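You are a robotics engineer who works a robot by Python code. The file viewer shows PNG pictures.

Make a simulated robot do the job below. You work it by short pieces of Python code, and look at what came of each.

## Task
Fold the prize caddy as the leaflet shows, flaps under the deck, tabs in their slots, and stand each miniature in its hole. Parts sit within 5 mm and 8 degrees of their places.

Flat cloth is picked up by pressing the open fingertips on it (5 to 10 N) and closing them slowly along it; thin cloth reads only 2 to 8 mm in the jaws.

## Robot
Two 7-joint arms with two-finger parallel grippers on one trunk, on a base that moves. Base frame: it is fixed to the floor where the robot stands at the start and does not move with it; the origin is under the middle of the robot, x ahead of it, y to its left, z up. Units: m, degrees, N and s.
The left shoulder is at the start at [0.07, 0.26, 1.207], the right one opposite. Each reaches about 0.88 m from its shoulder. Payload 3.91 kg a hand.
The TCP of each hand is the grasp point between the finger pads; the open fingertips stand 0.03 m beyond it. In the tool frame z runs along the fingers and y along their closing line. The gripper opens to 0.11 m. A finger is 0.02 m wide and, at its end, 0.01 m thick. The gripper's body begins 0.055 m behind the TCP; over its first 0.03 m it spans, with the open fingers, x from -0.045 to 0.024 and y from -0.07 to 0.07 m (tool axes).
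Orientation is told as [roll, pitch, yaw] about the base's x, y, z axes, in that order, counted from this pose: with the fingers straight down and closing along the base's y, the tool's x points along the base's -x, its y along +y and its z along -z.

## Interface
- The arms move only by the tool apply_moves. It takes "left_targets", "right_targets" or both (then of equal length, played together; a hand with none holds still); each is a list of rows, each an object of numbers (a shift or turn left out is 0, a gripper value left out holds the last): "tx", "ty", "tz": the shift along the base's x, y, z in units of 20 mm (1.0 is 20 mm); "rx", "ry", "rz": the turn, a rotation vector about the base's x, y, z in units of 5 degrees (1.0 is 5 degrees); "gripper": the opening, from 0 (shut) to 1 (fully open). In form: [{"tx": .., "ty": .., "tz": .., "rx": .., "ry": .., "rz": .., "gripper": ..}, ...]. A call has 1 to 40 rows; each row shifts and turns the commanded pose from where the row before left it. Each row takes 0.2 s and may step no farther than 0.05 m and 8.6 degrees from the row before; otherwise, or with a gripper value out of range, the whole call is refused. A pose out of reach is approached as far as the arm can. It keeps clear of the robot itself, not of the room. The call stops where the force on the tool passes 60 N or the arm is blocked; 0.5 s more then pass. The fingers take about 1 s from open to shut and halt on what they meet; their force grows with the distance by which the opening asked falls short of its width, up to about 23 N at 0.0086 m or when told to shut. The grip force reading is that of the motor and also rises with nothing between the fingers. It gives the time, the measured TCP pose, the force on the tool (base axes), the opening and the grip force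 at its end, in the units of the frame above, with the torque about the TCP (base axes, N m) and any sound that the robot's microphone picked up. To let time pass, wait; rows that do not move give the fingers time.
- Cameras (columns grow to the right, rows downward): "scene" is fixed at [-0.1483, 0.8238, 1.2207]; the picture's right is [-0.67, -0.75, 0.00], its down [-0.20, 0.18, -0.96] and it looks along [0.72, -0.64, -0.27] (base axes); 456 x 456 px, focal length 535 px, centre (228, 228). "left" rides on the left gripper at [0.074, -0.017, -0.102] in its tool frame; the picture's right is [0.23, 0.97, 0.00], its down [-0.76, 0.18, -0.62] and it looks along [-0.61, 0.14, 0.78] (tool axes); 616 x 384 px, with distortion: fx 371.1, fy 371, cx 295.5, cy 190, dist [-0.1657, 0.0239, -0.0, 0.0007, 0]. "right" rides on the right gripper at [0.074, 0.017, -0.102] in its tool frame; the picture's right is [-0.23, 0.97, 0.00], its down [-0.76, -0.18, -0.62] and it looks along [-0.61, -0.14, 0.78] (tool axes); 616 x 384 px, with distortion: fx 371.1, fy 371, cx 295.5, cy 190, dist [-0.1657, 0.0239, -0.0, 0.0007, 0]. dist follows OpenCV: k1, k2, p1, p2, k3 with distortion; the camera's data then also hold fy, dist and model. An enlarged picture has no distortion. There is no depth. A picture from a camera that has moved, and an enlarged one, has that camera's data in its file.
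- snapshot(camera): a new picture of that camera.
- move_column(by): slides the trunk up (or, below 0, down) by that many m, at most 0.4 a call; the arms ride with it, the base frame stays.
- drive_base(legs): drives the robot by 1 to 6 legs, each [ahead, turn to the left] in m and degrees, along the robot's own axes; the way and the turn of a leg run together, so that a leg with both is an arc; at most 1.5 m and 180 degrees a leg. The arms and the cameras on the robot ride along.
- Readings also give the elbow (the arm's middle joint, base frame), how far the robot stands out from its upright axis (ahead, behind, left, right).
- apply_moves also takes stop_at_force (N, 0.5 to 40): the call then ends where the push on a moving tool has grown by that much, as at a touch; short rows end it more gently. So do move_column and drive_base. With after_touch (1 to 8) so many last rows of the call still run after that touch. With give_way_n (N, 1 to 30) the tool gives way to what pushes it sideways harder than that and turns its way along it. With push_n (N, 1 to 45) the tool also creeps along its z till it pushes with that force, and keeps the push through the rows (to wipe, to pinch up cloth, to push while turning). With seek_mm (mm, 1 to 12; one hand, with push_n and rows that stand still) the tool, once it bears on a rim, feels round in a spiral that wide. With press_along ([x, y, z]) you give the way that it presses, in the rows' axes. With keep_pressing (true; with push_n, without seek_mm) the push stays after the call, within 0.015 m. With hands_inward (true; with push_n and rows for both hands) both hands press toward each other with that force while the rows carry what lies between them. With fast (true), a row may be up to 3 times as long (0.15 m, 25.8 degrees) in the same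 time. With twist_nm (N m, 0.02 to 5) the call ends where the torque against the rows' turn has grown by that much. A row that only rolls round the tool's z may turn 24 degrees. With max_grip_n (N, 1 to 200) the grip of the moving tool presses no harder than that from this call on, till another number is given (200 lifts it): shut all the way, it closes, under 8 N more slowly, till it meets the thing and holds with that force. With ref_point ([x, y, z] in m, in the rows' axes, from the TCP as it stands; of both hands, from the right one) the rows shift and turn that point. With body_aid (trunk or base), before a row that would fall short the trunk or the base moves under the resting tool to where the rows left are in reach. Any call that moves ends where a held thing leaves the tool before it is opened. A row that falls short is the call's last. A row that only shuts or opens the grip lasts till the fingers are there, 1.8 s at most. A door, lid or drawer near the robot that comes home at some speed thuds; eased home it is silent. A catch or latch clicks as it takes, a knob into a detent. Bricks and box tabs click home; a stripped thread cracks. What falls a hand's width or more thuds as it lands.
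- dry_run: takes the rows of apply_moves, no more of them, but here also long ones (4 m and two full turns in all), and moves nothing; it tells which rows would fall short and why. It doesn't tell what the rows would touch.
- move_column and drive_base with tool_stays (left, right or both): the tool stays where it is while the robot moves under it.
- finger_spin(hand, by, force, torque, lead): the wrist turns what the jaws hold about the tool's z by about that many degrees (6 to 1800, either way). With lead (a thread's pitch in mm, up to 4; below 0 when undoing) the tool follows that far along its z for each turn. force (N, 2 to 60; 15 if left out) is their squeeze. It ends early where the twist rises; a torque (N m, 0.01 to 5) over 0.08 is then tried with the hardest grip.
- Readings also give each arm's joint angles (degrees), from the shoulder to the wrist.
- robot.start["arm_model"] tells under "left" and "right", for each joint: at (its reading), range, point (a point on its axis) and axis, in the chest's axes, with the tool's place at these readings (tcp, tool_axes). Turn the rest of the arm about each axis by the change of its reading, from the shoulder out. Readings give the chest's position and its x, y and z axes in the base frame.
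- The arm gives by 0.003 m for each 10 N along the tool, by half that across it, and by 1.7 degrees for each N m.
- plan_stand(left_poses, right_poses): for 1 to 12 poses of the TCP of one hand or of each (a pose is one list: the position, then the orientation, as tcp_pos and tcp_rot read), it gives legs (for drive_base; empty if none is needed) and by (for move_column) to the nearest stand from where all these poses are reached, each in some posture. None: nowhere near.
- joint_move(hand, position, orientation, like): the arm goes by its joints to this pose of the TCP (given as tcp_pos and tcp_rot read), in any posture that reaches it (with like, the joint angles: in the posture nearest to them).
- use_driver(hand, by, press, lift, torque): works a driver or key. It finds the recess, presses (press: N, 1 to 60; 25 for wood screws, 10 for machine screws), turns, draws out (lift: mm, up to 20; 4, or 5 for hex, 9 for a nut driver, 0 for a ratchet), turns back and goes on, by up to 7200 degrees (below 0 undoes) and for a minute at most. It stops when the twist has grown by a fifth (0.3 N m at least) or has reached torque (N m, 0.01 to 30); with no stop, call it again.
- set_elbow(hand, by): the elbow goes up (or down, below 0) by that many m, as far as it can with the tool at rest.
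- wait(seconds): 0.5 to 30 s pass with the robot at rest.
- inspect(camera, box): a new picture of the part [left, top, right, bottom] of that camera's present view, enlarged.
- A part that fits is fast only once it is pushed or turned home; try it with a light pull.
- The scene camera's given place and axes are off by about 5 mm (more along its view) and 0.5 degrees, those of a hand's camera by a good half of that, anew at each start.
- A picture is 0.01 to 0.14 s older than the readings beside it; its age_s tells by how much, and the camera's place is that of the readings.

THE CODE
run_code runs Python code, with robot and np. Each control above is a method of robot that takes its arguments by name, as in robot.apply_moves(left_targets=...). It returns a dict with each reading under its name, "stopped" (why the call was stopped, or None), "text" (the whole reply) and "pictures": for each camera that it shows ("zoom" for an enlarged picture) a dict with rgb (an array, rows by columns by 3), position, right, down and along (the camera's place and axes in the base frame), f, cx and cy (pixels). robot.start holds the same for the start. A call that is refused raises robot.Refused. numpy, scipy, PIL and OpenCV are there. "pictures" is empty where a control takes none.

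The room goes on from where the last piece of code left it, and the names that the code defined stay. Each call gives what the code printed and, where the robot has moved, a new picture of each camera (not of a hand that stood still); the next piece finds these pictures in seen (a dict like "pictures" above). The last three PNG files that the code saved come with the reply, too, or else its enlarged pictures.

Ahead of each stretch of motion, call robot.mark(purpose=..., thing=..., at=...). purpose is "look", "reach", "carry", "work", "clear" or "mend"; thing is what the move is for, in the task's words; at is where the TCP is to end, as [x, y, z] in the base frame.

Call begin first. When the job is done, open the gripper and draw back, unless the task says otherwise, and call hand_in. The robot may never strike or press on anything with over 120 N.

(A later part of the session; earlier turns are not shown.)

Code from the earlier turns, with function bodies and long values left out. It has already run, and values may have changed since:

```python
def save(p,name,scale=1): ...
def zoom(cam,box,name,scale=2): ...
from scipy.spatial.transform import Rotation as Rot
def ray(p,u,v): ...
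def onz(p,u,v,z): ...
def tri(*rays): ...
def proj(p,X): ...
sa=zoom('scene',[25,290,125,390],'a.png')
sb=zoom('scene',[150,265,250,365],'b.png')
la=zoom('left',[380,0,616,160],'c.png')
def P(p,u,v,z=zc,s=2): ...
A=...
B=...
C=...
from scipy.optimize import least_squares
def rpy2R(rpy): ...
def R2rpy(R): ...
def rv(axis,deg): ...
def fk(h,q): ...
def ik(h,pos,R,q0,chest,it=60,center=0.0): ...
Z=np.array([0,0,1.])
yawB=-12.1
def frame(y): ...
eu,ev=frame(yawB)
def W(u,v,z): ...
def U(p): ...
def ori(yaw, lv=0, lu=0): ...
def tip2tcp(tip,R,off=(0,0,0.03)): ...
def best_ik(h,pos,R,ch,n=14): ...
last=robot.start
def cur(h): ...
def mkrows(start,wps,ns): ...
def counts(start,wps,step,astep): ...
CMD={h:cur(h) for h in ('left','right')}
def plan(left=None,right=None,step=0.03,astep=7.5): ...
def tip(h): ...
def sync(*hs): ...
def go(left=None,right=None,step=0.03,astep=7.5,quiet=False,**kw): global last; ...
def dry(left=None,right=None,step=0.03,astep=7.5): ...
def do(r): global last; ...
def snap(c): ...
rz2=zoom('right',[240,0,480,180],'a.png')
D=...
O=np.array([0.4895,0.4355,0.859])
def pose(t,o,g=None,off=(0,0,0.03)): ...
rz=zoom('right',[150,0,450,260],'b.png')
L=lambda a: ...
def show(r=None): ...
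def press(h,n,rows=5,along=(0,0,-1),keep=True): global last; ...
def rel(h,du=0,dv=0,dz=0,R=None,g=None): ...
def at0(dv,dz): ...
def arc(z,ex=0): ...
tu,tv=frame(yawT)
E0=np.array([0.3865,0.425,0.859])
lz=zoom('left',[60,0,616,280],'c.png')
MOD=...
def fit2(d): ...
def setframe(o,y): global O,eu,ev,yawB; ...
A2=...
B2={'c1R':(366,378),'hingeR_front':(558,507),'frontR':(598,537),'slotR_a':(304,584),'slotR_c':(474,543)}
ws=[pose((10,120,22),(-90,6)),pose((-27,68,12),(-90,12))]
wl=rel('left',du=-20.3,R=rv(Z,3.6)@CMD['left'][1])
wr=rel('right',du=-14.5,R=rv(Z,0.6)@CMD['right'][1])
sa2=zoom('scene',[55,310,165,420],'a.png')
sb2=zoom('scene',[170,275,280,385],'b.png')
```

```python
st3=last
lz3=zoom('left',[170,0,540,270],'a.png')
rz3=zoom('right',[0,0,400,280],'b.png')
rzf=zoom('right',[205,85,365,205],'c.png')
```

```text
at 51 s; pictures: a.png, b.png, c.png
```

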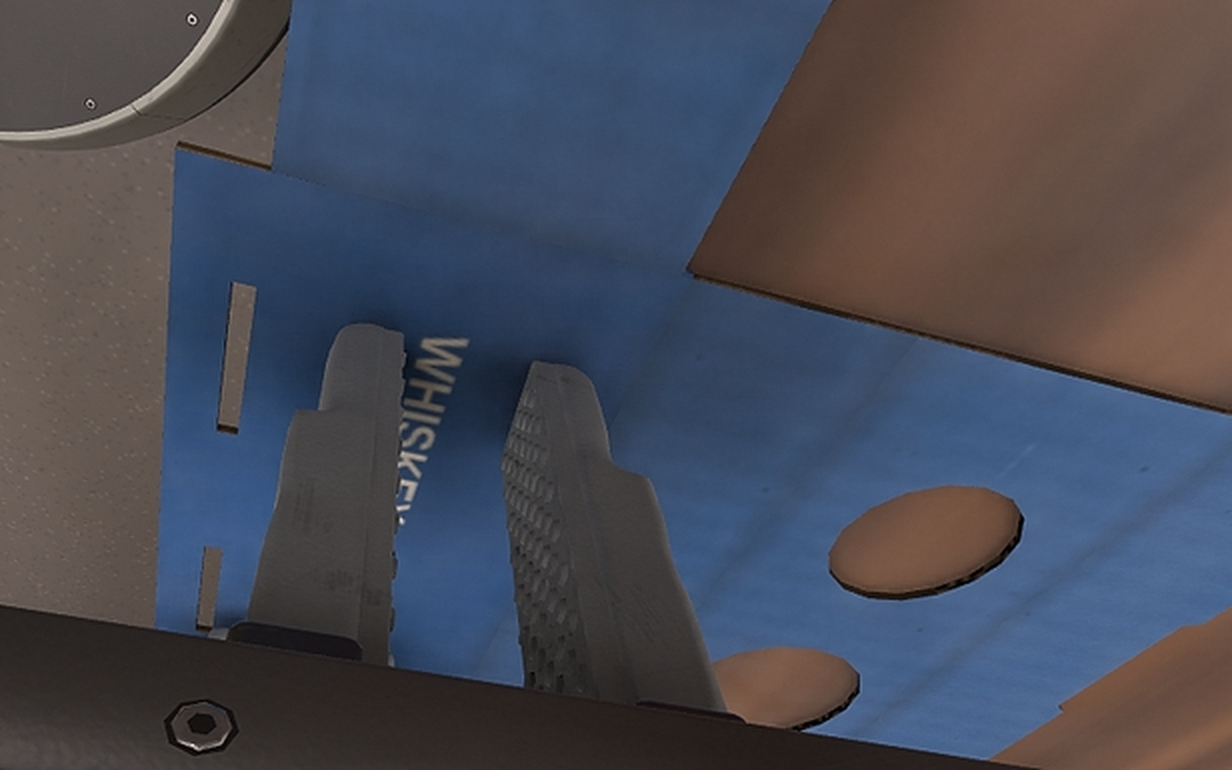

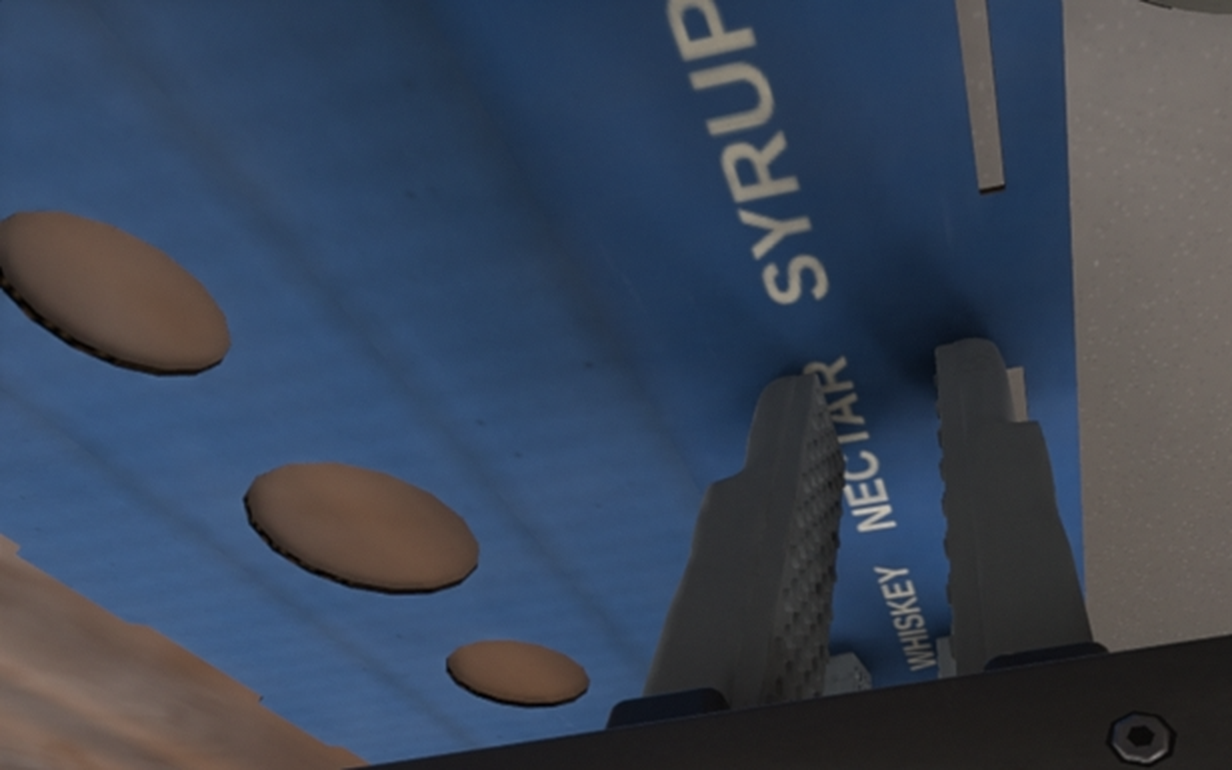

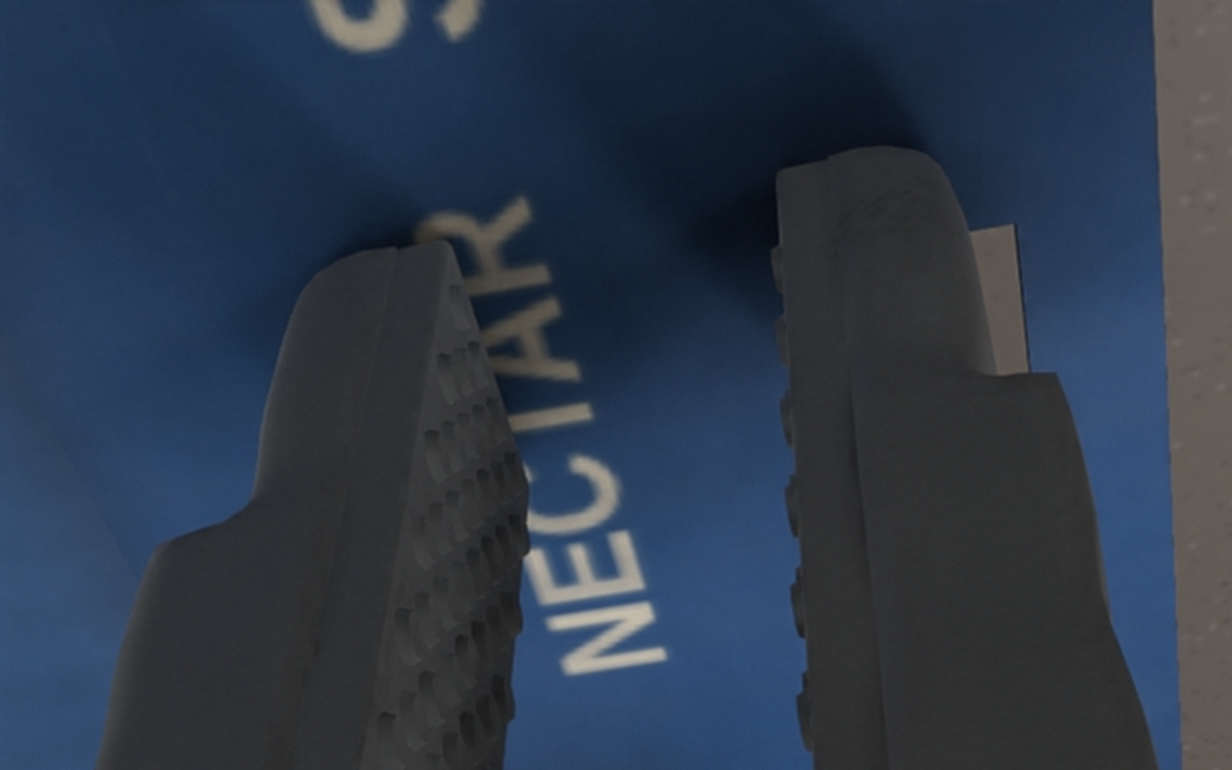

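```python
def zp(cam,box): return robot.inspect(camera=cam,box=box)['pictures']['zoom']
fl1=zp('left',[390,120,510,195]);fl2=zp('left',[90,65,210,140]);fl3=zp('left',[230,90,390,210]);fr1=zp('right',[300,0,616,260]);fr0=snap('right')
FO=[('left',fl1,(1,0.055),(445,210)),('left',fl1,(-1,0.055),(263,548)),('left',fl2,(1,-0.055),(851,222)),('left',fl2,(-1,-0.055),(847,635)),
    ('left',fl3,(1,0.01),(781,170)),('left',fl3,(-1,0.01),(694,437)),('left',fl3,(1,-0.01),(447,98)),
    ('right',fr1,(1,0.0549),(585,319)),('right',fr1,(-1,0.0549),(585,428)),('right',rzf,(1,-0.0097),(449,239)),('right',rzf,(-1,-0.0097),(529,487)),('right',rzf,(1,0.0097),(776,170))]
names=['far','c1','hinge','front','sl_ob','sl_of','sl_ib','sl_if','sm_b','sm_f','wb','wf','tb','tf']
m0=np.array([(139.5,100.4),(0,100.4),(-61.5,100.4),(-74,100.4),(-61.2,81),(-64.6,81),(-61.2,49),(-64.6,49),(-61.2,16),(-64.6,16),(-0.5,140.5),(-61.5,140.5),(-8,152.5),(-54.5,152.5)])
OB=[]
def add(cam,pic,k,d):
    for (n,s),uv in d.items(): OB.append((cam,pic,k,names.index(n),s,uv))
add('scene',sa,0,{('far',1):A['farL'],('c1',1):A['c1L'],('hinge',1):A['hingeL_front'],('front',1):A['frontL'],('sl_ob',1):A['slotL_a'],('sl_ib',1):A['slotL_b'],('sl_if',1):A['slotL_c'],('sl_of',1):A['slotL_d'],('wb',1):A['wallL_back'],('wf',1):A['wallL_front'],('tb',1):A['tipL_back'],('tf',1):A['tipL_front']})
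add('scene',sb,0,{('far',-1):B['farR'],('c1',-1):B['c1R'],('hinge',-1):B['hingeR_front'],('front',-1):B['frontR'],('sl_ib',-1):B['slotR_a'],('sl_ob',-1):B['slotR_b'],('sl_of',-1):B['slotR_c'],('sl_if',-1):B['slotR_d'],('wb',-1):B['wallR_back'],('wf',-1):B['wallR_front'],('tb',-1):B['tipR_back'],('tf',-1):B['tipR_front']})
add('left',la,0,{('far',-1):C['farR'],('far',1):C['farL'],('c1',1):C['c1L'],('wb',1):C['wallL_back']})
add('right',rz2,0,{('far',-1):D['farR'],('far',1):D['farL'],('c1',1):D['c1L'],('c1',-1):D['c1R'],('wb',1):D['wallL_back'],('wf',1):D['wallL_front'],('tb',1):D['tipL_back'],('tf',1):D['tipL_front'],('sl_ob',-1):D['slotR_b'],('sl_of',-1):D['slotR_c'],('sl_ib',-1):D['slotR_a'],('sl_if',-1):D['slotR_d']})
add('right',rz,0,{('sm_b',-1):(772,296),('sm_f',-1):(795,291),('sm_b',1):(790,443),('sm_f',1):(811,441),('front',1):(877,688),('sl_ib',-1):(744,83),('sl_if',-1):(772,77),('sl_ib',1):(807,562),('sl_if',1):(823,559)})
add('scene',sa2,1,{('c1',1):(289,444),('hinge',1):(452,623),('front',1):(495,664),('sl_ob',1):(578,580),('sl_if',1):(780,522)})
add('scene',sb2,1,{('c1',-1):(399,403),('hinge',-1):(603,531),('front',-1):(647,564),('sl_ib',-1):(353,616),('sl_of',-1):(521,571),('sm_b',1):(8,735),('sm_f',-1):(193,685)})
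add('left',lz3,1,{('front',1):(175,148),('hinge',1):(271,171),('c1',1):(685,274),('sl_of',1):(231,281),('sl_ob',1):(257,286),('sl_if',1):(216,431),('sl_ib',1):(238,435),('sm_f',1):(204,546),('sm_b',1):(222,549),('sm_f',-1):(196,629),('sm_b',-1):(212,632)})
add('right',rz3,1,{('sl_ib',-1):(979,195),('sl_if',-1):(1005,190),('sm_f',-1):(1023,367)})
pics=[la,rz2,rz,lz3,rz3];pid={id(p):i for i,p in enumerate(pics)}
CI={'scene':0,'left':1,'right':2}
def corr(p,c,n=None):
    M=np.c_[p['right'],p['down'],p['along']];q=dict(p)
    pos=p['position']+M@c[:3];M2=M@Rot.from_rotvec(c[3:]).as_matrix()
    if n is not None: pos=pos+n[:3];M2=Rot.from_rotvec(n[3:]).as_matrix()@M2
    q.update(position=pos,right=M2[:,0],down=M2[:,1],along=M2[:,2]);return q
sig=np.r_[[.005]*2,.008,[.009]*3,([.003]*3+[.005]*3)*2,([.001]*3+[.003]*3)*5,[.05,.05,.2]*2,.001,[1.0]*28,.001,.0005]
x0=np.r_[np.zeros(48),0.4895,0.4355,np.radians(-12.1),0.425,0.444,np.radians(-6),0.8617,m0.ravel(),0.0295,0.01]
def res(y):
    x=x0+y*sig;c=x[:18].reshape(3,6);n=x[18:48].reshape(5,6);b=x[48:54].reshape(2,3);zc_=x[54];m=x[55:83].reshape(-1,2)/1000;r=[]
    for cam,pic,k,i,s,uv in OB:
        a,e=frame(np.degrees(b[k,2]));X=np.array([b[k,0],b[k,1],zc_])+a*m[i,0]+e*m[i,1]*s
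        r+=list((proj(corr(pic,c[CI[cam]],n[pid[id(pic)]] if cam!='scene' else None),X)[0]*2-uv)/1.5)
    for cam,pic,(sx,yy),uv in FO:
        p,R=cur(cam);X=p+R@np.array([sx*x[84],yy,x[83]])
        r+=list((proj(corr(pic,c[CI[cam]]),X)[0]*2-uv)/4)
    return np.r_[r,y,m[1,0]*1e5]
sol=least_squares(res,np.zeros(len(x0)));x=x0+sol.x*sig
print('cost',sol.cost,len(sol.fun));CAL=x[:18].reshape(3,6)
print(np.c_[CAL[:,:3]*1000,np.degrees(CAL[:,3:])]);print(x[18:48].reshape(5,6)*1000);print(x[48:55],np.degrees(x[[50,53]]),x[83:]);print(dict(zip(names,np.round(x[55:83].reshape(-1,2),1).tolist())))
print(np.round(sol.fun[:2*(len(OB)+len(FO))],1))
```

```text
cost 67.08282909239166 260
[[-0.2816  1.8132  5.9923  0.094  -0.0491 -0.1799]
 [-3.951   1.9514 -2.3957 -0.1325  0.0481  0.3053]
 [ 1.679   0.8697  1.2779  0.0765  0.1325 -0.2847]]
[[ 0.0642  0.3867  0.455   2.006   0.1163  1.6563]
 [-0.247  -0.643   0.2947 -0.8582  0.4071 -0.3738]
 [-0.7101 -1.2525 -0.6093 -2.8929  0.8149  0.1063]
 [ 0.4042  2.5922  0.6809  0.9681 -0.0008  0.8593]
 [ 0.4298 -1.0454 -0.4516 -1.1642 -0.4483 -0.5607]]
[ 0.4889  0.4356 -0.2019  0.4229  0.4446 -0.1002  0.8614] [-11.569   -5.7392] [0.0284 0.0097]
{'far': [138.7, 100.0], 'c1': [-0.0, 100.4], 'hinge': [-61.1, 100.3], 'front': [-73.9, 99.7], 'sl_ob': [-61.0, 80.7], 'sl_of': [-64.6, 80.7], 'sl_ib': [-60.8, 49.1], 'sl_if': [-64.4, 49.0], 'sm_b': [-60.8, 15.7], 'sm_f': [-64.4, 15.9], 'wb': [-0.5, 139.9], 'wf': [-61.3, 140.2], 'tb': [-7.8, 151.5], 'tf': [-54.0, 151.5]}
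[-0.2 -0.2  1.5 -0.   0.   0.1  0.1  0.9 -0.4 -0.1 -0.8  0.2  0.7  0.3  0.3 -0.3 -0.8  0.1  0.1 -0.1 -0.1 -0.7 -0.2  0.1  0.3  0.5  0.7 -1.2 -0.9
 -0.7  0.1 -0.1 -1.3  0.8  0.7 -0.1  0.3 -0.4 -0.2  0.2 -1.5 -0.   0.1 -0.3  0.6  0.2  0.4  0.6  0.2  0.4 -0.6 -0.1 -0.   0.5  0.4 -0.7  0.5 -0.4
 -0.6  0.2  0.3  0.9 -0.  -0.3  0.5  1.1  0.4  0.3  0.1 -0.5 -0.8 -0.9 -0.6  0.3  0.7 -0.2 -0.4 -0.4 -0.1 -0.1 -0.3  0.7  0.1 -0.2  0.1  0.5 -0.1
 -0.4  0.8 -0.8  0.3 -0.   0.2 -0.6 -1.2  0.3  0.1  0.1  0.4  0.9  0.5 -0.3 -0.7 -1.3 -0.4 -0.5  0.5  0.3 -0.5 -0.8 -0.1  0.5 -0.2 -1.2 -0.1  0.8
  0.8  0.6  0.1  0.8 -0.1  0.6 -0.5  0.3 -0.1 -1.4  0.6 -0.2  0.8  0.6 -0.9  1.   0.8 -0.4 -0.4 -0.4  0.4 -0.5  0.2  0.  -0.4  0.8 -0.5  0.2  0.5
 -0.3 -0.5 -0.1 -0.2  0.3  0.5  0.3 -0.4  1.4  0.3  0.3 -0.2  0.2 -2.6 -0.4 -1.5 -3.9  3.3  1.3 -0.3 -0.5 -0.2  0.   1.6 -0.7  2.2  1.2 -3.2  0.4]
at 51 s; pictures: 116_zoom.png, 117_zoom.png, 118_zoom.png
```

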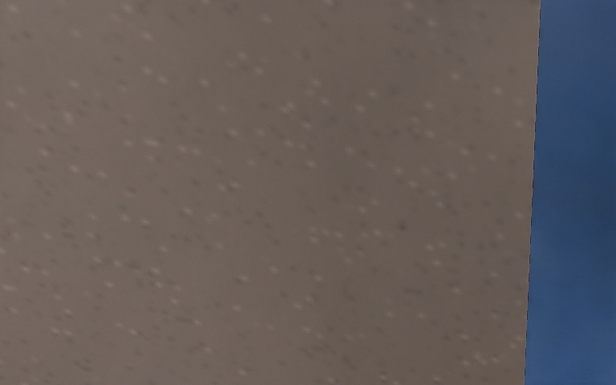

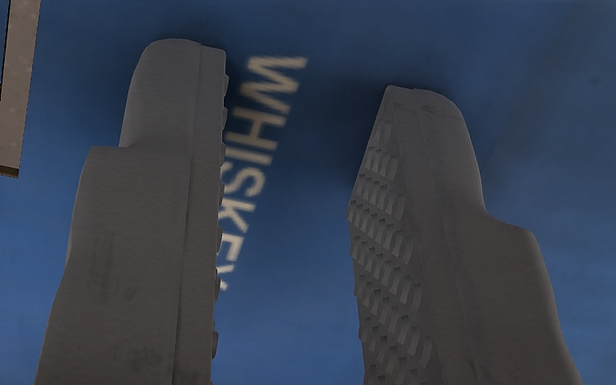

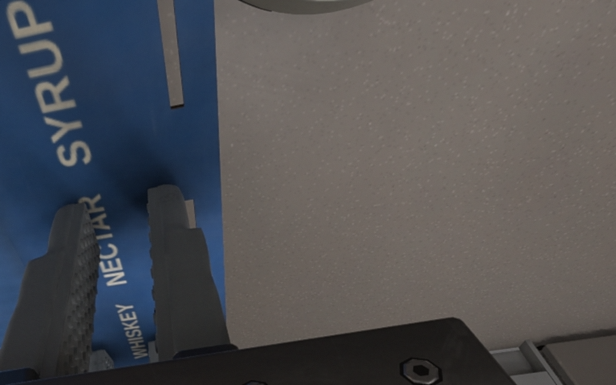

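```python
def setframe(o,y):
    global O,yawB,eu,ev
    O=np.array([o[0],o[1],0.8595]);yawB=y;eu,ev=frame(y)
setframe(x[51:53],np.degrees(x[53]))
MOD.update({'farL':(138.7,100),'farR':(138.7,-100),'frontL':(-73.9,100),'frontR':(-73.9,-100),'hingeL_front':(-61.1,100.2),'hingeR_front':(-61.1,-100.2),'slotL_a':(-61,80.7),'slotL_c':(-64.4,49),'slotR_a':(-60.8,-49),'slotR_c':(-64.6,-80.7)})
def zoom(cam,box,name=None,scale=2):
    p=corr(robot.inspect(camera=cam,box=[int(b) for b in box])['pictures']['zoom'],CAL[CI[cam]])
    if name: save(p,name,scale)
    return p
def P(p,u,v,z=0.8614,s=2): return onz(p,u/s,v/s,z)
print('edge',[U(P(corr(sb2,CAL[0]),*v,z=0.8585)) for v in ((910,342),(780,392))],U(P(corr(sa2,CAL[0]),5,735,z=0.8585)),[U(P(corr(rz2,CAL[2]),*D[k],z=0.8585)) for k in ('tedge','tedge2')],[U(P(corr(lz,CAL[1]),*v,z=0.8585)) for v in ((3,45),(93,320))])
press('left',14,rows=3)
robot.mark(purpose='reach',thing='right end wall of the caddy',at=L(pose((-60,-160,-15),(90,-20))[0]))
ws=[pose((-44,-35,18),(90,-13)),pose((-60,-172,14),(90,-20))]
dry(right=ws+[pose((-60,-160,-18),(90,-20)),pose((-60,-150,10),(90,12)),pose((-60,-100,22),(90,0))])
go(right=ws,step=0.03)
rz=zoom('right',[150,0,450,260],'a.png')
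```

```text
edge [array([ -30.2, -196.6,   -1. ]), array([ -32.4, -163.1,   -1. ])] [-46.8 161.   -1. ] [array([-33.5, -85.3,  -1. ]), array([-38. ,  42.1,  -1. ])] [array([-43.3, 201.8,  -1. ]), array([-41.3, 145.8,  -1. ])]
t 51.9 ['left_mean force: [3.85, 2.03, 13.2]', 'left_still pressing with: 14', 'right_mean force: [2.7, -1.67, 9.24]', 'right_still pressing with: 9']
  left tip [-27.7  68.1   4.1] rot [0.5, -12.1, -94.2] Fuvz [ 4.1  2.1 14. ] T [0.1, -0.04, -0.04] open 0.0196 0.1 cmd-meas [0. 0. 0.] q [  78   22 -118  120  -52  -27   88]
  right tip [-41.4 -13.5   4.4] rot [-0.3, -12.2, 86.2] Fuvz [ 2.7 -0.4  9.1] T [-0.07, -0.09, 0.01] open 0.0194 0.1 cmd-meas [0.4 0.  0.1] q [  82   -2 -124  111  -49  -24  108]
15 rows: every row is in reach
t 53.6 ['left_still pressing with: 14']
  left tip [-28.7  68.9   4.5] rot [0.5, -12.0, -94.1] Fuvz [ 2.7  1.2 16.7] T [0.02, -0.06, 0.03] open 0.0196 0.1 cmd-meas [ 1.1 -0.7 -0.4] q [  78   21 -118  120  -53  -27   88]
  right tip [ -62.8 -170.2   11.2] rot [0.4, -19.8, 84.4] Fuvz [0.8 0.6 0. ] T [0.0, -0.02, 0.01] open 0.0196 0.0 cmd-meas [ 2.6 -1.9  2.8] q [  76   32 -126  130  -38  -35   82]
at 54 s; pictures: scene, right, a.png
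```

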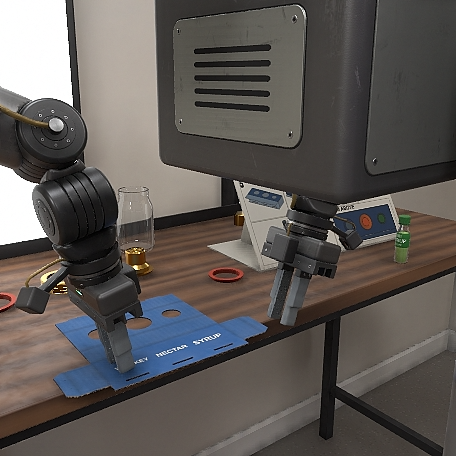

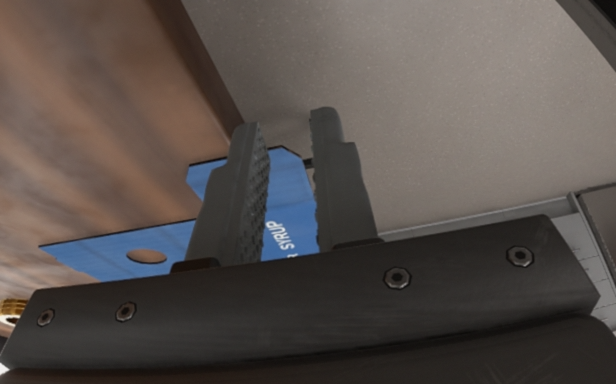

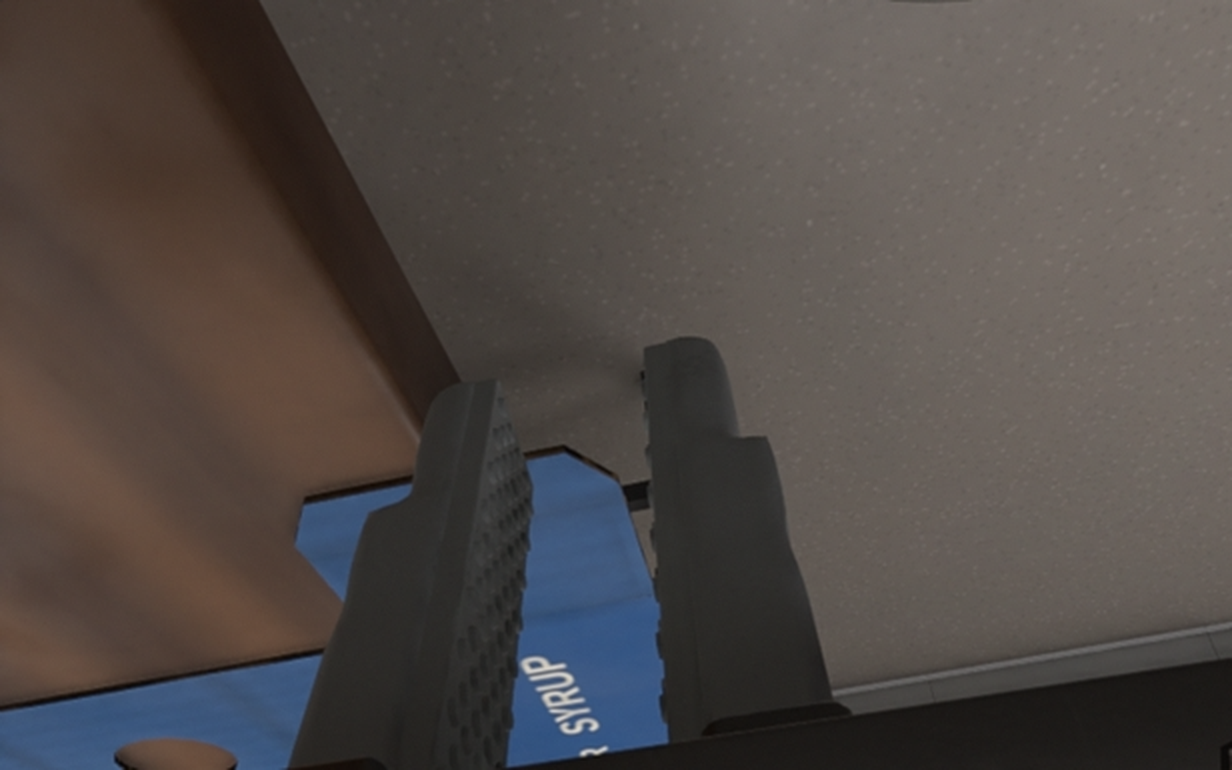

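```python
print([U(P(rz,*v)) for v in ((303,503),(563,452),(620,484))],'edge',U(P(rz,405,405,z=0.8585)))
sync('right')
SG={'left':1,'right':-1}
def face(h,u,s,z,lam,d):
    # point of the fingers' inner side face, d mm above the tip, at (u, s outward, z); lam: outward lean
    g=SG[h]; return pose((u,g*s,z),(-90*g,g*lam),off=(-0.01,0,0.03-d/1000))
l1,l2=34.,17.2
def chain(t1,t2):
    a,b=np.radians(t1),np.radians(t1+t2)
    return 100.3+l1*np.cos(a)+l2*np.cos(b)+np.sin(b),1+l1*np.sin(a)+l2*np.sin(b)-np.cos(b)
uR=-60
go(right=[face('right',uR,157,2,20,12),face('right',uR,152,0,20,16)],step=0.012,quiet=True)
robot.mark(purpose='work',thing='right end wall of the caddy (fold it up)',at=L(face('right',uR,90,33,0,10)[0]))
ws=[face('right',uR,*chain(a,b),lam,16) for a,b,lam in ((3,10,20),(8,14,19),(14,18,17),(19,22,14))]
go(right=ws+[ws[-1]]*2,step=0.004)
sz=zoom('scene',[215,275,295,355],'b.png')
rz=zoom('right',[150,60,400,260],'a.png')
```

```text
[array([  -6.5, -150.6,    1.9]), array([ -53.1, -150.5,    1.9]), array([ -60.6, -138.8,    1.9])] edge [ -31.1 -166.1   -1. ]
t 56.9 ['left_mean force: [2.91, 1.99, 13.36]', 'left_still pressing with: 14', 'right_mean force: [-0.84, -4.1, 0.7]']
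  left tip [-29.2  69.    4.5] rot [0.4, -11.7, -94.1] Fuvz [ 1.6  3.1 13.2] T [0.12, -0.03, 0.04] open 0.0196 0.0 cmd-meas [ 1.5 -0.7 -0.5] q [  78   21 -119  120  -53  -27   88]
  right tip [ -59.5 -155.9    5.1] rot [-0.4, -14.3, 84.2] Fuvz [-0.6 -3.2  1.2] T [-0.01, -0.01, -0.04] open 0.0196 0.1 cmd-meas [-0.2  4.2 -0.4] q [  78   23 -126  128  -46  -36   95]
at 57 s; pictures: scene, right, b.png, a.png
```

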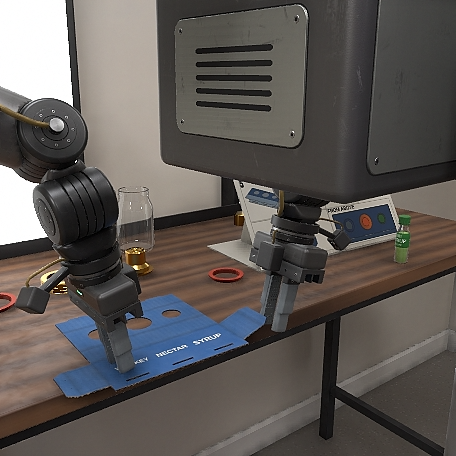

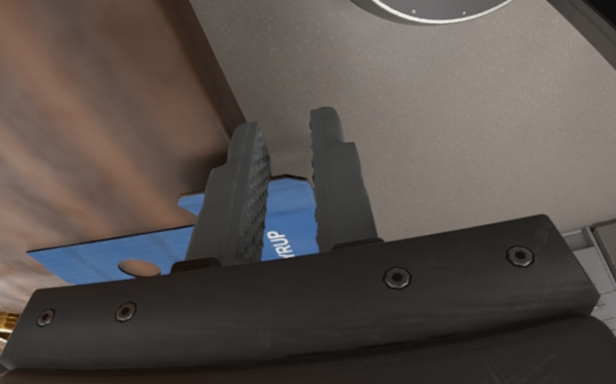

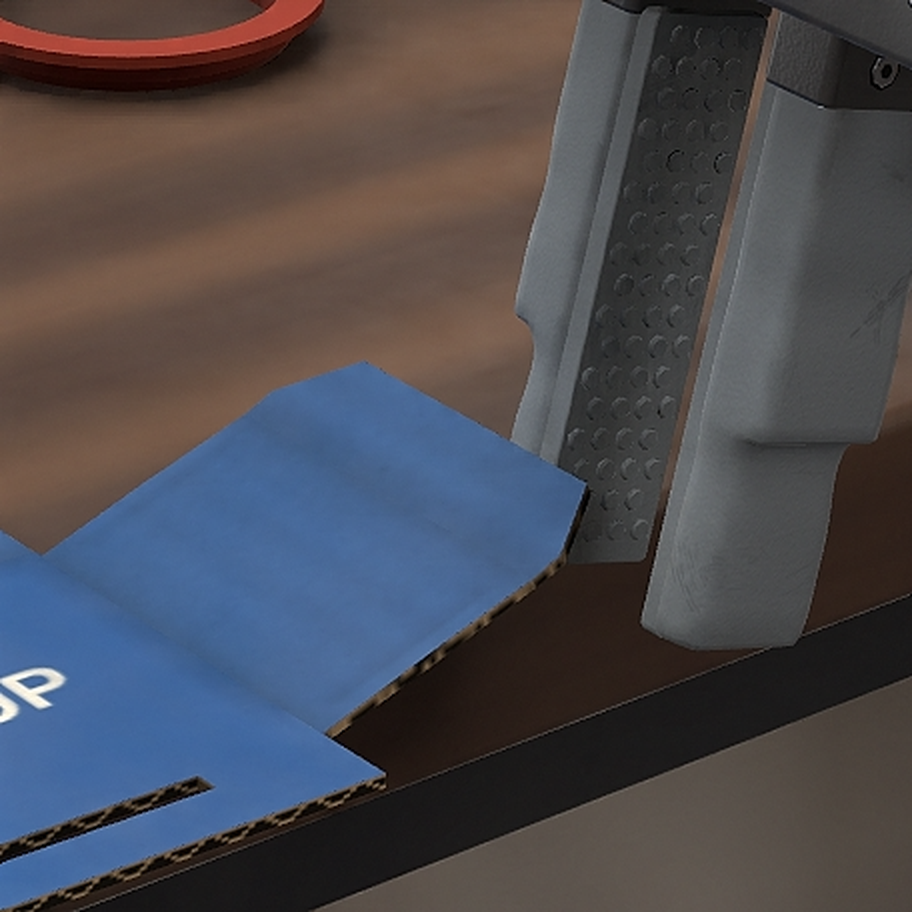

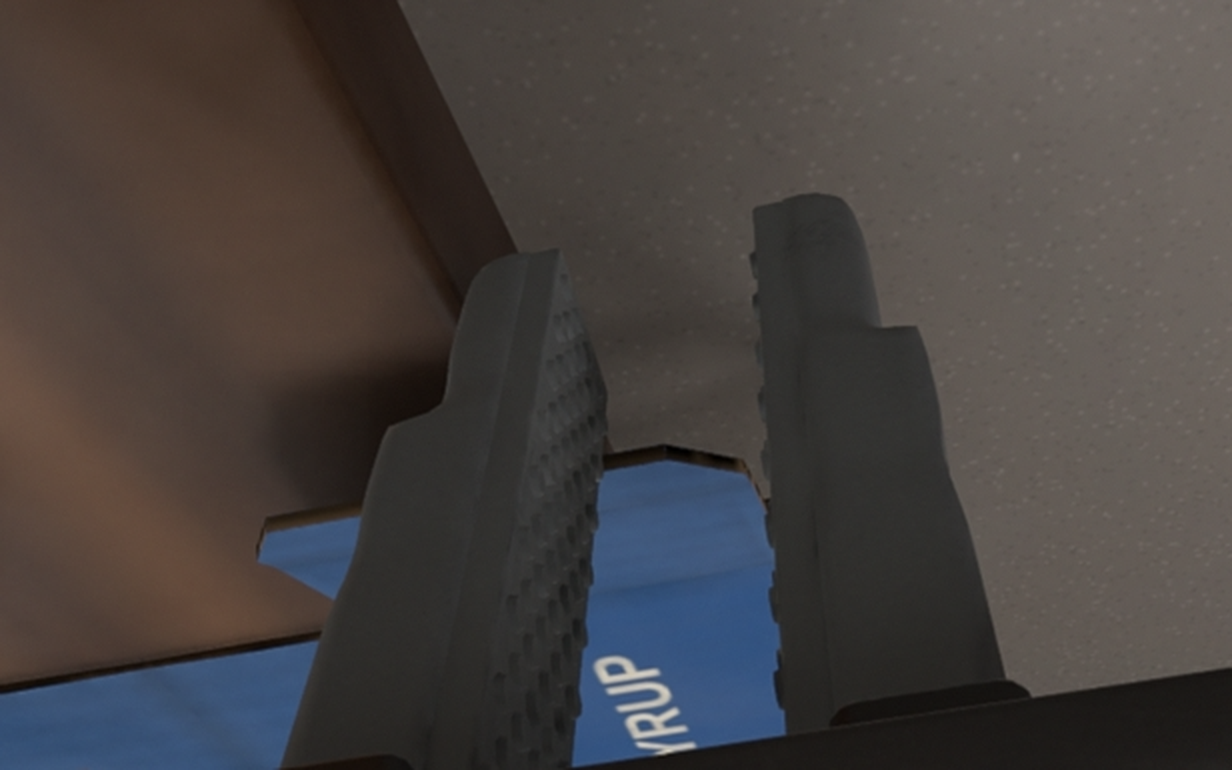

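```python
def onu(p,uv,u,s=2):
    o,d=ray(p,uv[0]/s,uv[1]/s); return U(o+d*((W(u,0,0)-o)@eu)/(d@eu))
def onv(p,uv,v,s=2):
    o,d=ray(p,uv[0]/s,uv[1]/s); return U(o+d*((W(0,v,0)-o)@ev)/(d@ev))
for k,uv,u in (('hinge',(325,734),-61.1),('c1',(42,556),0),('wf',(562,553),-61.3),('tf',(584,480),-54),('tb',(366,361),-7.8),('wb',(272,393),-0.5)): print(k,onu(sz,uv,u))
print(U(P(sz,385,772)),U(P(sz,325,734)),U(P(sz,42,556)))
```

```text
hinge [ -61.1 -101.8    1.1]
c1 [   0.  -101.7    1. ]
wf [ -61.3 -139.2   15.1]
tf [ -54.  -148.8   19.8]
tb [  -7.8 -149.3   19.3]
wb [  -0.5 -139.    14.7]
[ -74.4 -100.8    1.9] [ -62.4 -100.8    1.9] [  -1.4 -100.6    1.9]
at 57 s; pictures: none, as the robot has not moved
```

```python
def pol(phi,r): return 100.3+r*np.cos(np.radians(phi)),1+r*np.sin(np.radians(phi))
ws=[face('right',uR,*pol(ph,r),lam,12) for ph,r,lam in ((26,48.5,2),(31,48.3,-10),(35,47.5,-20),(37,45,-22),(40,42,-22))]
dry(right=ws+[face('right',-45,92,33,0,12)])
press('left',22,rows=3)
go(right=ws+[ws[-1]]*2,step=0.003,astep=5)
sz=zoom('scene',[210,275,290,355],'b.png')
rz=zoom('right',[150,60,400,260],'a.png',1)
```

```text
11 rows: every row is in reach
t 57.7 ['left_mean force: [2.6, 2.3, 19.71]', 'left_still pressing with: 22', 'right_mean force: [-1.01, -3.47, 0.98]']
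  left tip [-29.2  69.    4.3] rot [0.5, -11.7, -94.2] Fuvz [ 2.3  2.9 21. ] T [0.17, -0.02, 0.02] open 0.0196 0.0 cmd-meas [-0. -0. -0.] q [  77   21 -118  120  -53  -27   88]
  right tip [ -59.8 -155.9    5.2] rot [-0.4, -14.3, 84.2] Fuvz [ 0.  -4.4  0.6] T [-0.05, 0.01, -0.05] open 0.0194 0.1 cmd-meas [-0.   4.1 -0.5] q [  78   23 -126  128  -46  -36   95]
t 61.0 ['left_mean force: [1.31, 2.62, 21.11]', 'left_still pressing with: 22', 'right_mean force: [-0.73, -1.22, 1.11]']
  left tip [-29.9  68.6   3. ] rot [0.4, -11.7, -94.1] Fuvz [ 1.   2.3 20.6] T [0.17, 0.02, 0.04] open 0.0196 0.0 cmd-meas [0.7 0.4 1.3] q [  78   21 -118  120  -53  -27   88]
  right tip [ -60.8 -148.9   20.7] rot [-0.3, 21.9, 84.2] Fuvz [-0.1 -1.1  1.8] T [-0.04, 0.03, -0.02] open 0.0197 0.1 cmd-meas [ 0.9  2.7 -0.1] q [  86  -13 -129  114  -73   -5  130]
at 61 s; pictures: scene, right, b.png, a.png
```

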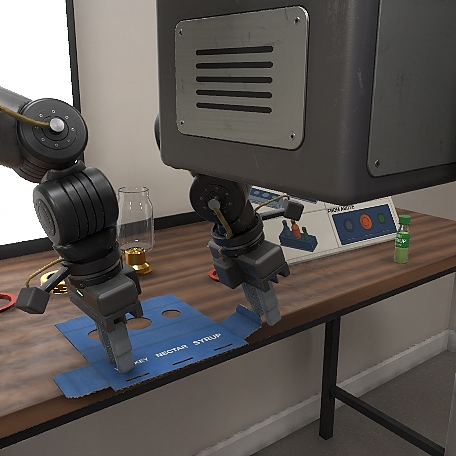

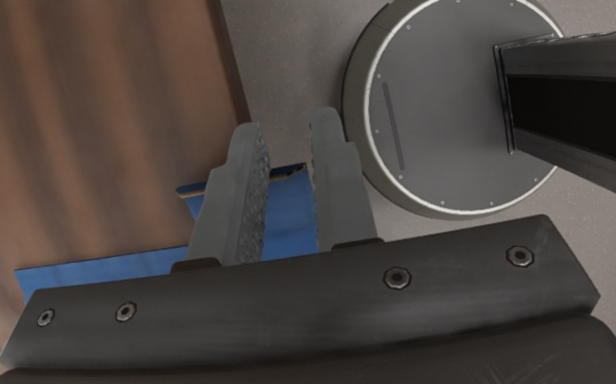

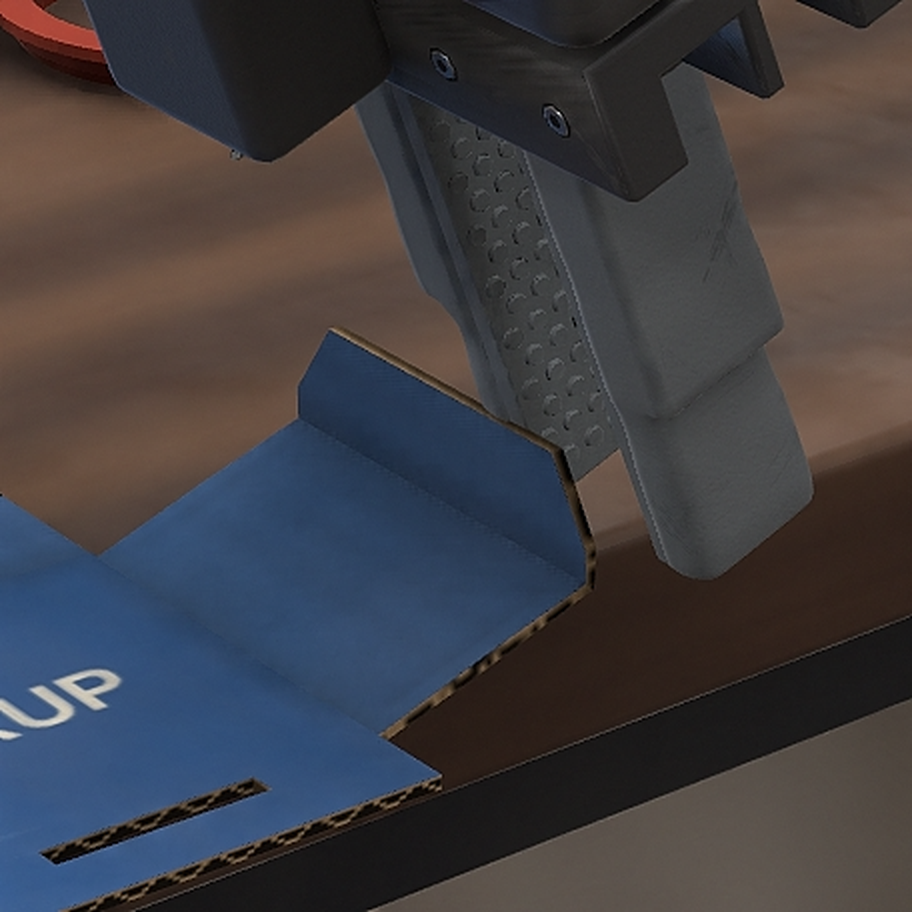

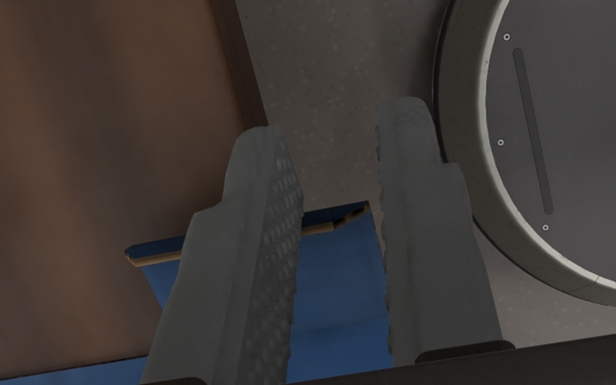

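```python
def angles(p,hinge,knuckle,tipc,us=(-61.1,-61.2,-54),g=-1):
    a,b,c=[onu(p,uv,u) for uv,u in zip((hinge,knuckle,tipc),us)]
    t1=np.degrees(np.arctan2(b[2]-a[2],g*(b[1]-a[1])));t2=np.degrees(np.arctan2(c[2]-b[2],g*(c[1]-b[1])))%360
    print(a,b,c,'l',np.hypot(*(b-a)[1:]).round(1),np.hypot(*(c-b)[1:]).round(1),'wall %.1f flap abs %.1f rel %.1f'%(t1,t2,t2-t1))
angles(sz,(380,735),(584,583),(556,451))
angles(sz,(97,558),(299,418),(331,329),us=(0,-0.5,-7.8))
print(U(P(sz,441,774)))
```

```text
[ -61.1 -101.5    1. ] [ -61.2 -133.7   12.5] [ -54.  -134.6   27.7] l 34.2 15.2 wall 19.7 flap abs 86.6 rel 67.0
[   0.  -101.3    0.8] [  -0.5 -134.    12.3] [  -7.8 -133.7   28. ] l 34.7 15.7 wall 19.4 flap abs 91.1 rel 71.7
[ -74.7 -100.4    1.9]
at 61 s; pictures: none, as the robot has not moved
```

```python
CMD['right']=(CMD['right'][0]-ev*0.002,CMD['right'][1])
ws=[face('right',uR,141,14,-14,0),face('right',uR,142,2,0,0)]
go(right=ws,step=0.008,astep=7.5)
sz=zoom('scene',[210,275,290,355],'b.png')
```

```text
t 62.5 ['left_still pressing with: 22']
  left tip [-29.9  68.6   3. ] rot [0.4, -11.6, -94.1] Fuvz [ 0.7  2.9 21.2] T [0.19, 0.0, -0.03] open 0.0196 0.0 cmd-meas [0.7 0.5 1.3] q [  78   21 -118  120  -53  -27   88]
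  right tip [ -59.7 -153.2    2.7] rot [0.0, 0.1, 84.0] Fuvz [-0.5 -1.4  2.3] T [-0.01, 0.0, 0.02] open 0.0195 0.0 cmd-meas [-0.3  1.2 -0.7] q [  81    7 -126  124  -63  -28  116]
at 63 s; pictures: scene, right, b.png
```

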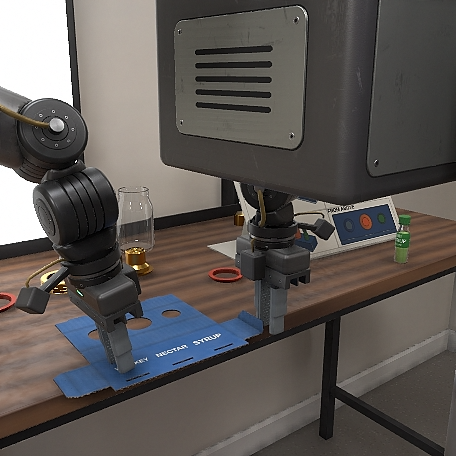

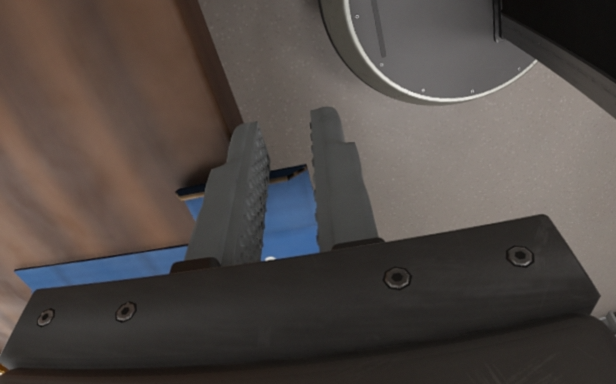

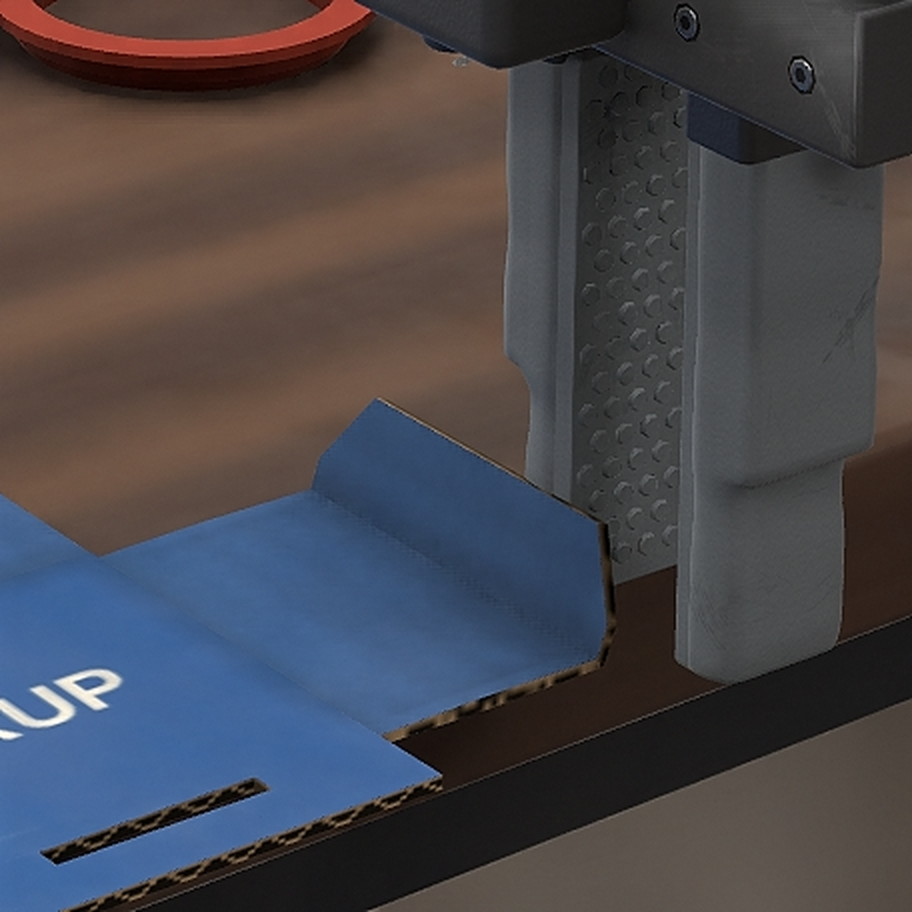

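```python
angles(sz,(380,735),(596,660),(600,526))
def knuckle(t1,press=1.5,d=8):
    a=np.radians(t1); return 100.3+34.3*np.cos(a)+1-press*np.cos(a),1+34.3*np.sin(a)-d
ws=[face('right',uR,138.5,-6,0,0)]+[face('right',uR,*knuckle(t,2.2),0,0) for t in (8,18,30,45,60,75,90)]+[face('right',uR,94.3,27.3,0,0)]
go(right=ws+[ws[-1]]*2,step=0.005)
sz=zoom('scene',[200,270,280,350],'b.png')
```

```text
[ -61.1 -101.5    1. ] [ -61.2 -135.9    1.1] [ -54.  -142.1   15.2] l 34.4 15.4 wall 0.2 flap abs 66.3 rel 66.1
t 67.1 ['left_mean force: [0.88, 2.63, 21.47]', 'left_still pressing with: 22', 'right_mean force: [-0.03, -0.82, 0.26]']
  left tip [-30.   68.5   3. ] rot [0.4, -11.8, -94.1] Fuvz [ 1.   3.2 21.3] T [0.19, 0.0, 0.03] open 0.0196 0.1 cmd-meas [0.8 0.5 1.3] q [  78   21 -118  120  -53  -27   88]
  right tip [ -57.9 -105.    25.8] rot [0.0, 0.1, 84.0] Fuvz [ 0.2 -0.7  0.2] T [-0.01, 0.01, -0.01] open 0.0195 0.1 cmd-meas [-2.1  0.7  1.5] q [  83    0 -121  122  -66  -22  122]
at 67 s; pictures: scene, right, b.png
```

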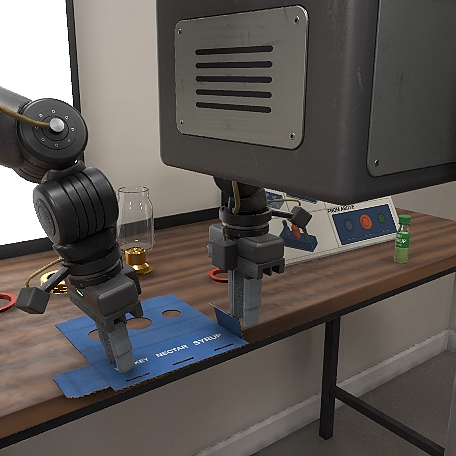

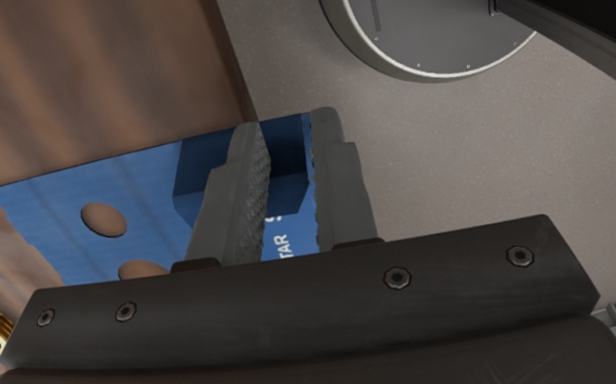

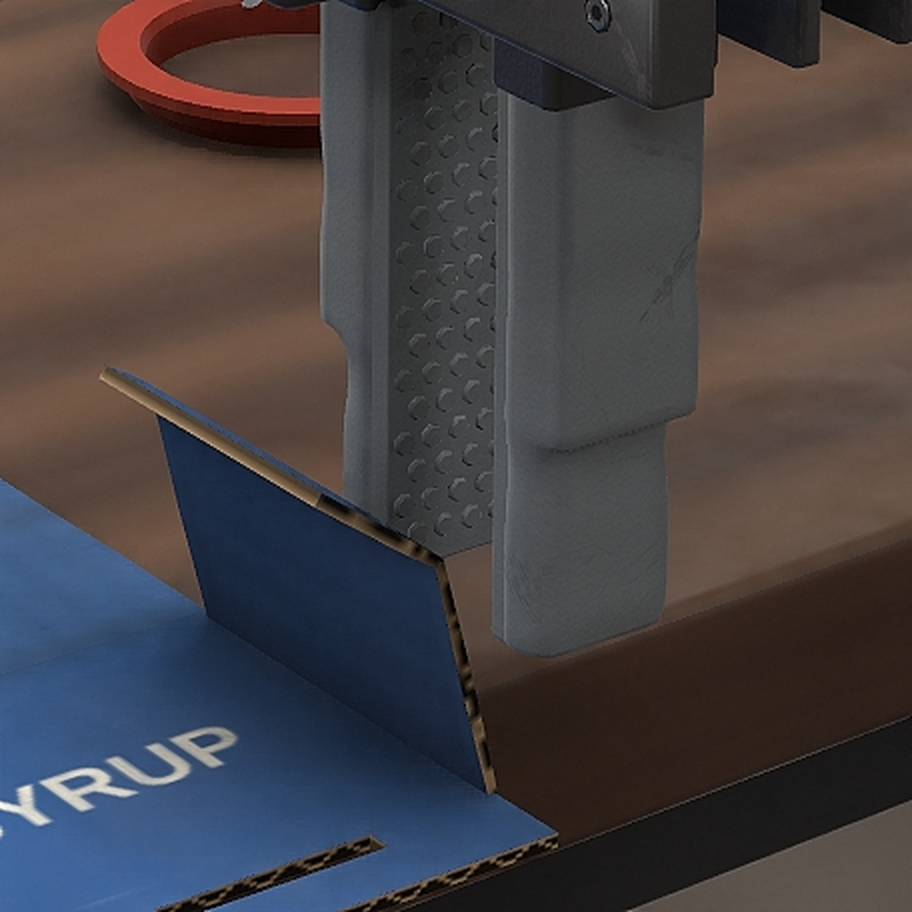

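```python
angles(sz,(491,793),(440,560),(320,499))
print(onu(sz,(103,374),-7.8))
```

```text
[ -61.1 -101.     1. ] [-61.2 -92.7  34.9] [-54.  -79.9  43.7] l 34.9 15.5 wall 103.8 flap abs 145.5 rel 41.7
[ -7.8 -79.3  43.6]
at 67 s; pictures: none, as the robot has not moved
```

```python
def over(t,r=27): a=np.radians(t); return 100.3+r*np.cos(a)+np.sin(a),1+r*np.sin(a)-np.cos(a)
ws=[face('right',uR,*over(t),0,0) for t in (118,131)]
go(right=ws+[ws[-1]]*2,step=0.005)
sz=zoom('scene',[200,270,280,350],'a.png')
go(right=[face('right',uR,*over(t),0,0) for t in (110,90,78)],step=0.008)
sz2=zoom('scene',[200,270,280,350],'b.png')
```

```text
t 68.4 ['left_mean force: [1.17, 2.83, 22.04]', 'left_still pressing with: 22', 'right_mean force: [0.0, -0.54, 0.22]']
  left tip [-30.1  68.4   3. ] rot [0.4, -11.8, -94.1] Fuvz [ 1.6  2.9 21.5] T [0.16, -0.03, 0.02] open 0.0196 0.1 cmd-meas [0.8 0.6 1.3] q [  78   21 -118  120  -53  -27   88]
  right tip [-59.4 -94.4  21.9] rot [0.0, 0.1, 84.0] Fuvz [ 0.1 -0.8 -0.4] T [-0.02, -0.02, 0.01] open 0.0194 0.0 cmd-meas [-0.6  1.   0.1] q [  83   -1 -121  120  -66  -21  122]
t 69.8 ['left_still pressing with: 22']
  left tip [-30.1  68.2   3. ] rot [0.4, -11.9, -94.1] Fuvz [ 0.5  2.9 21.9] T [0.13, 0.01, -0.02] open 0.0196 0.1 cmd-meas [0.8 0.7 1.3] q [  77   21 -118  120  -53  -27   88]
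  right tip [ -58.6 -115.6   26.3] rot [0.0, 0.1, 84.0] Fuvz [ 0.5 -0.3 -0.2] T [0.02, -0.04, 0.0] open 0.0195 0.2 cmd-meas [-1.4 -1.3  0.9] q [  84    2 -122  124  -65  -23  122]
at 70 s; pictures: scene, right, a.png, b.png
```

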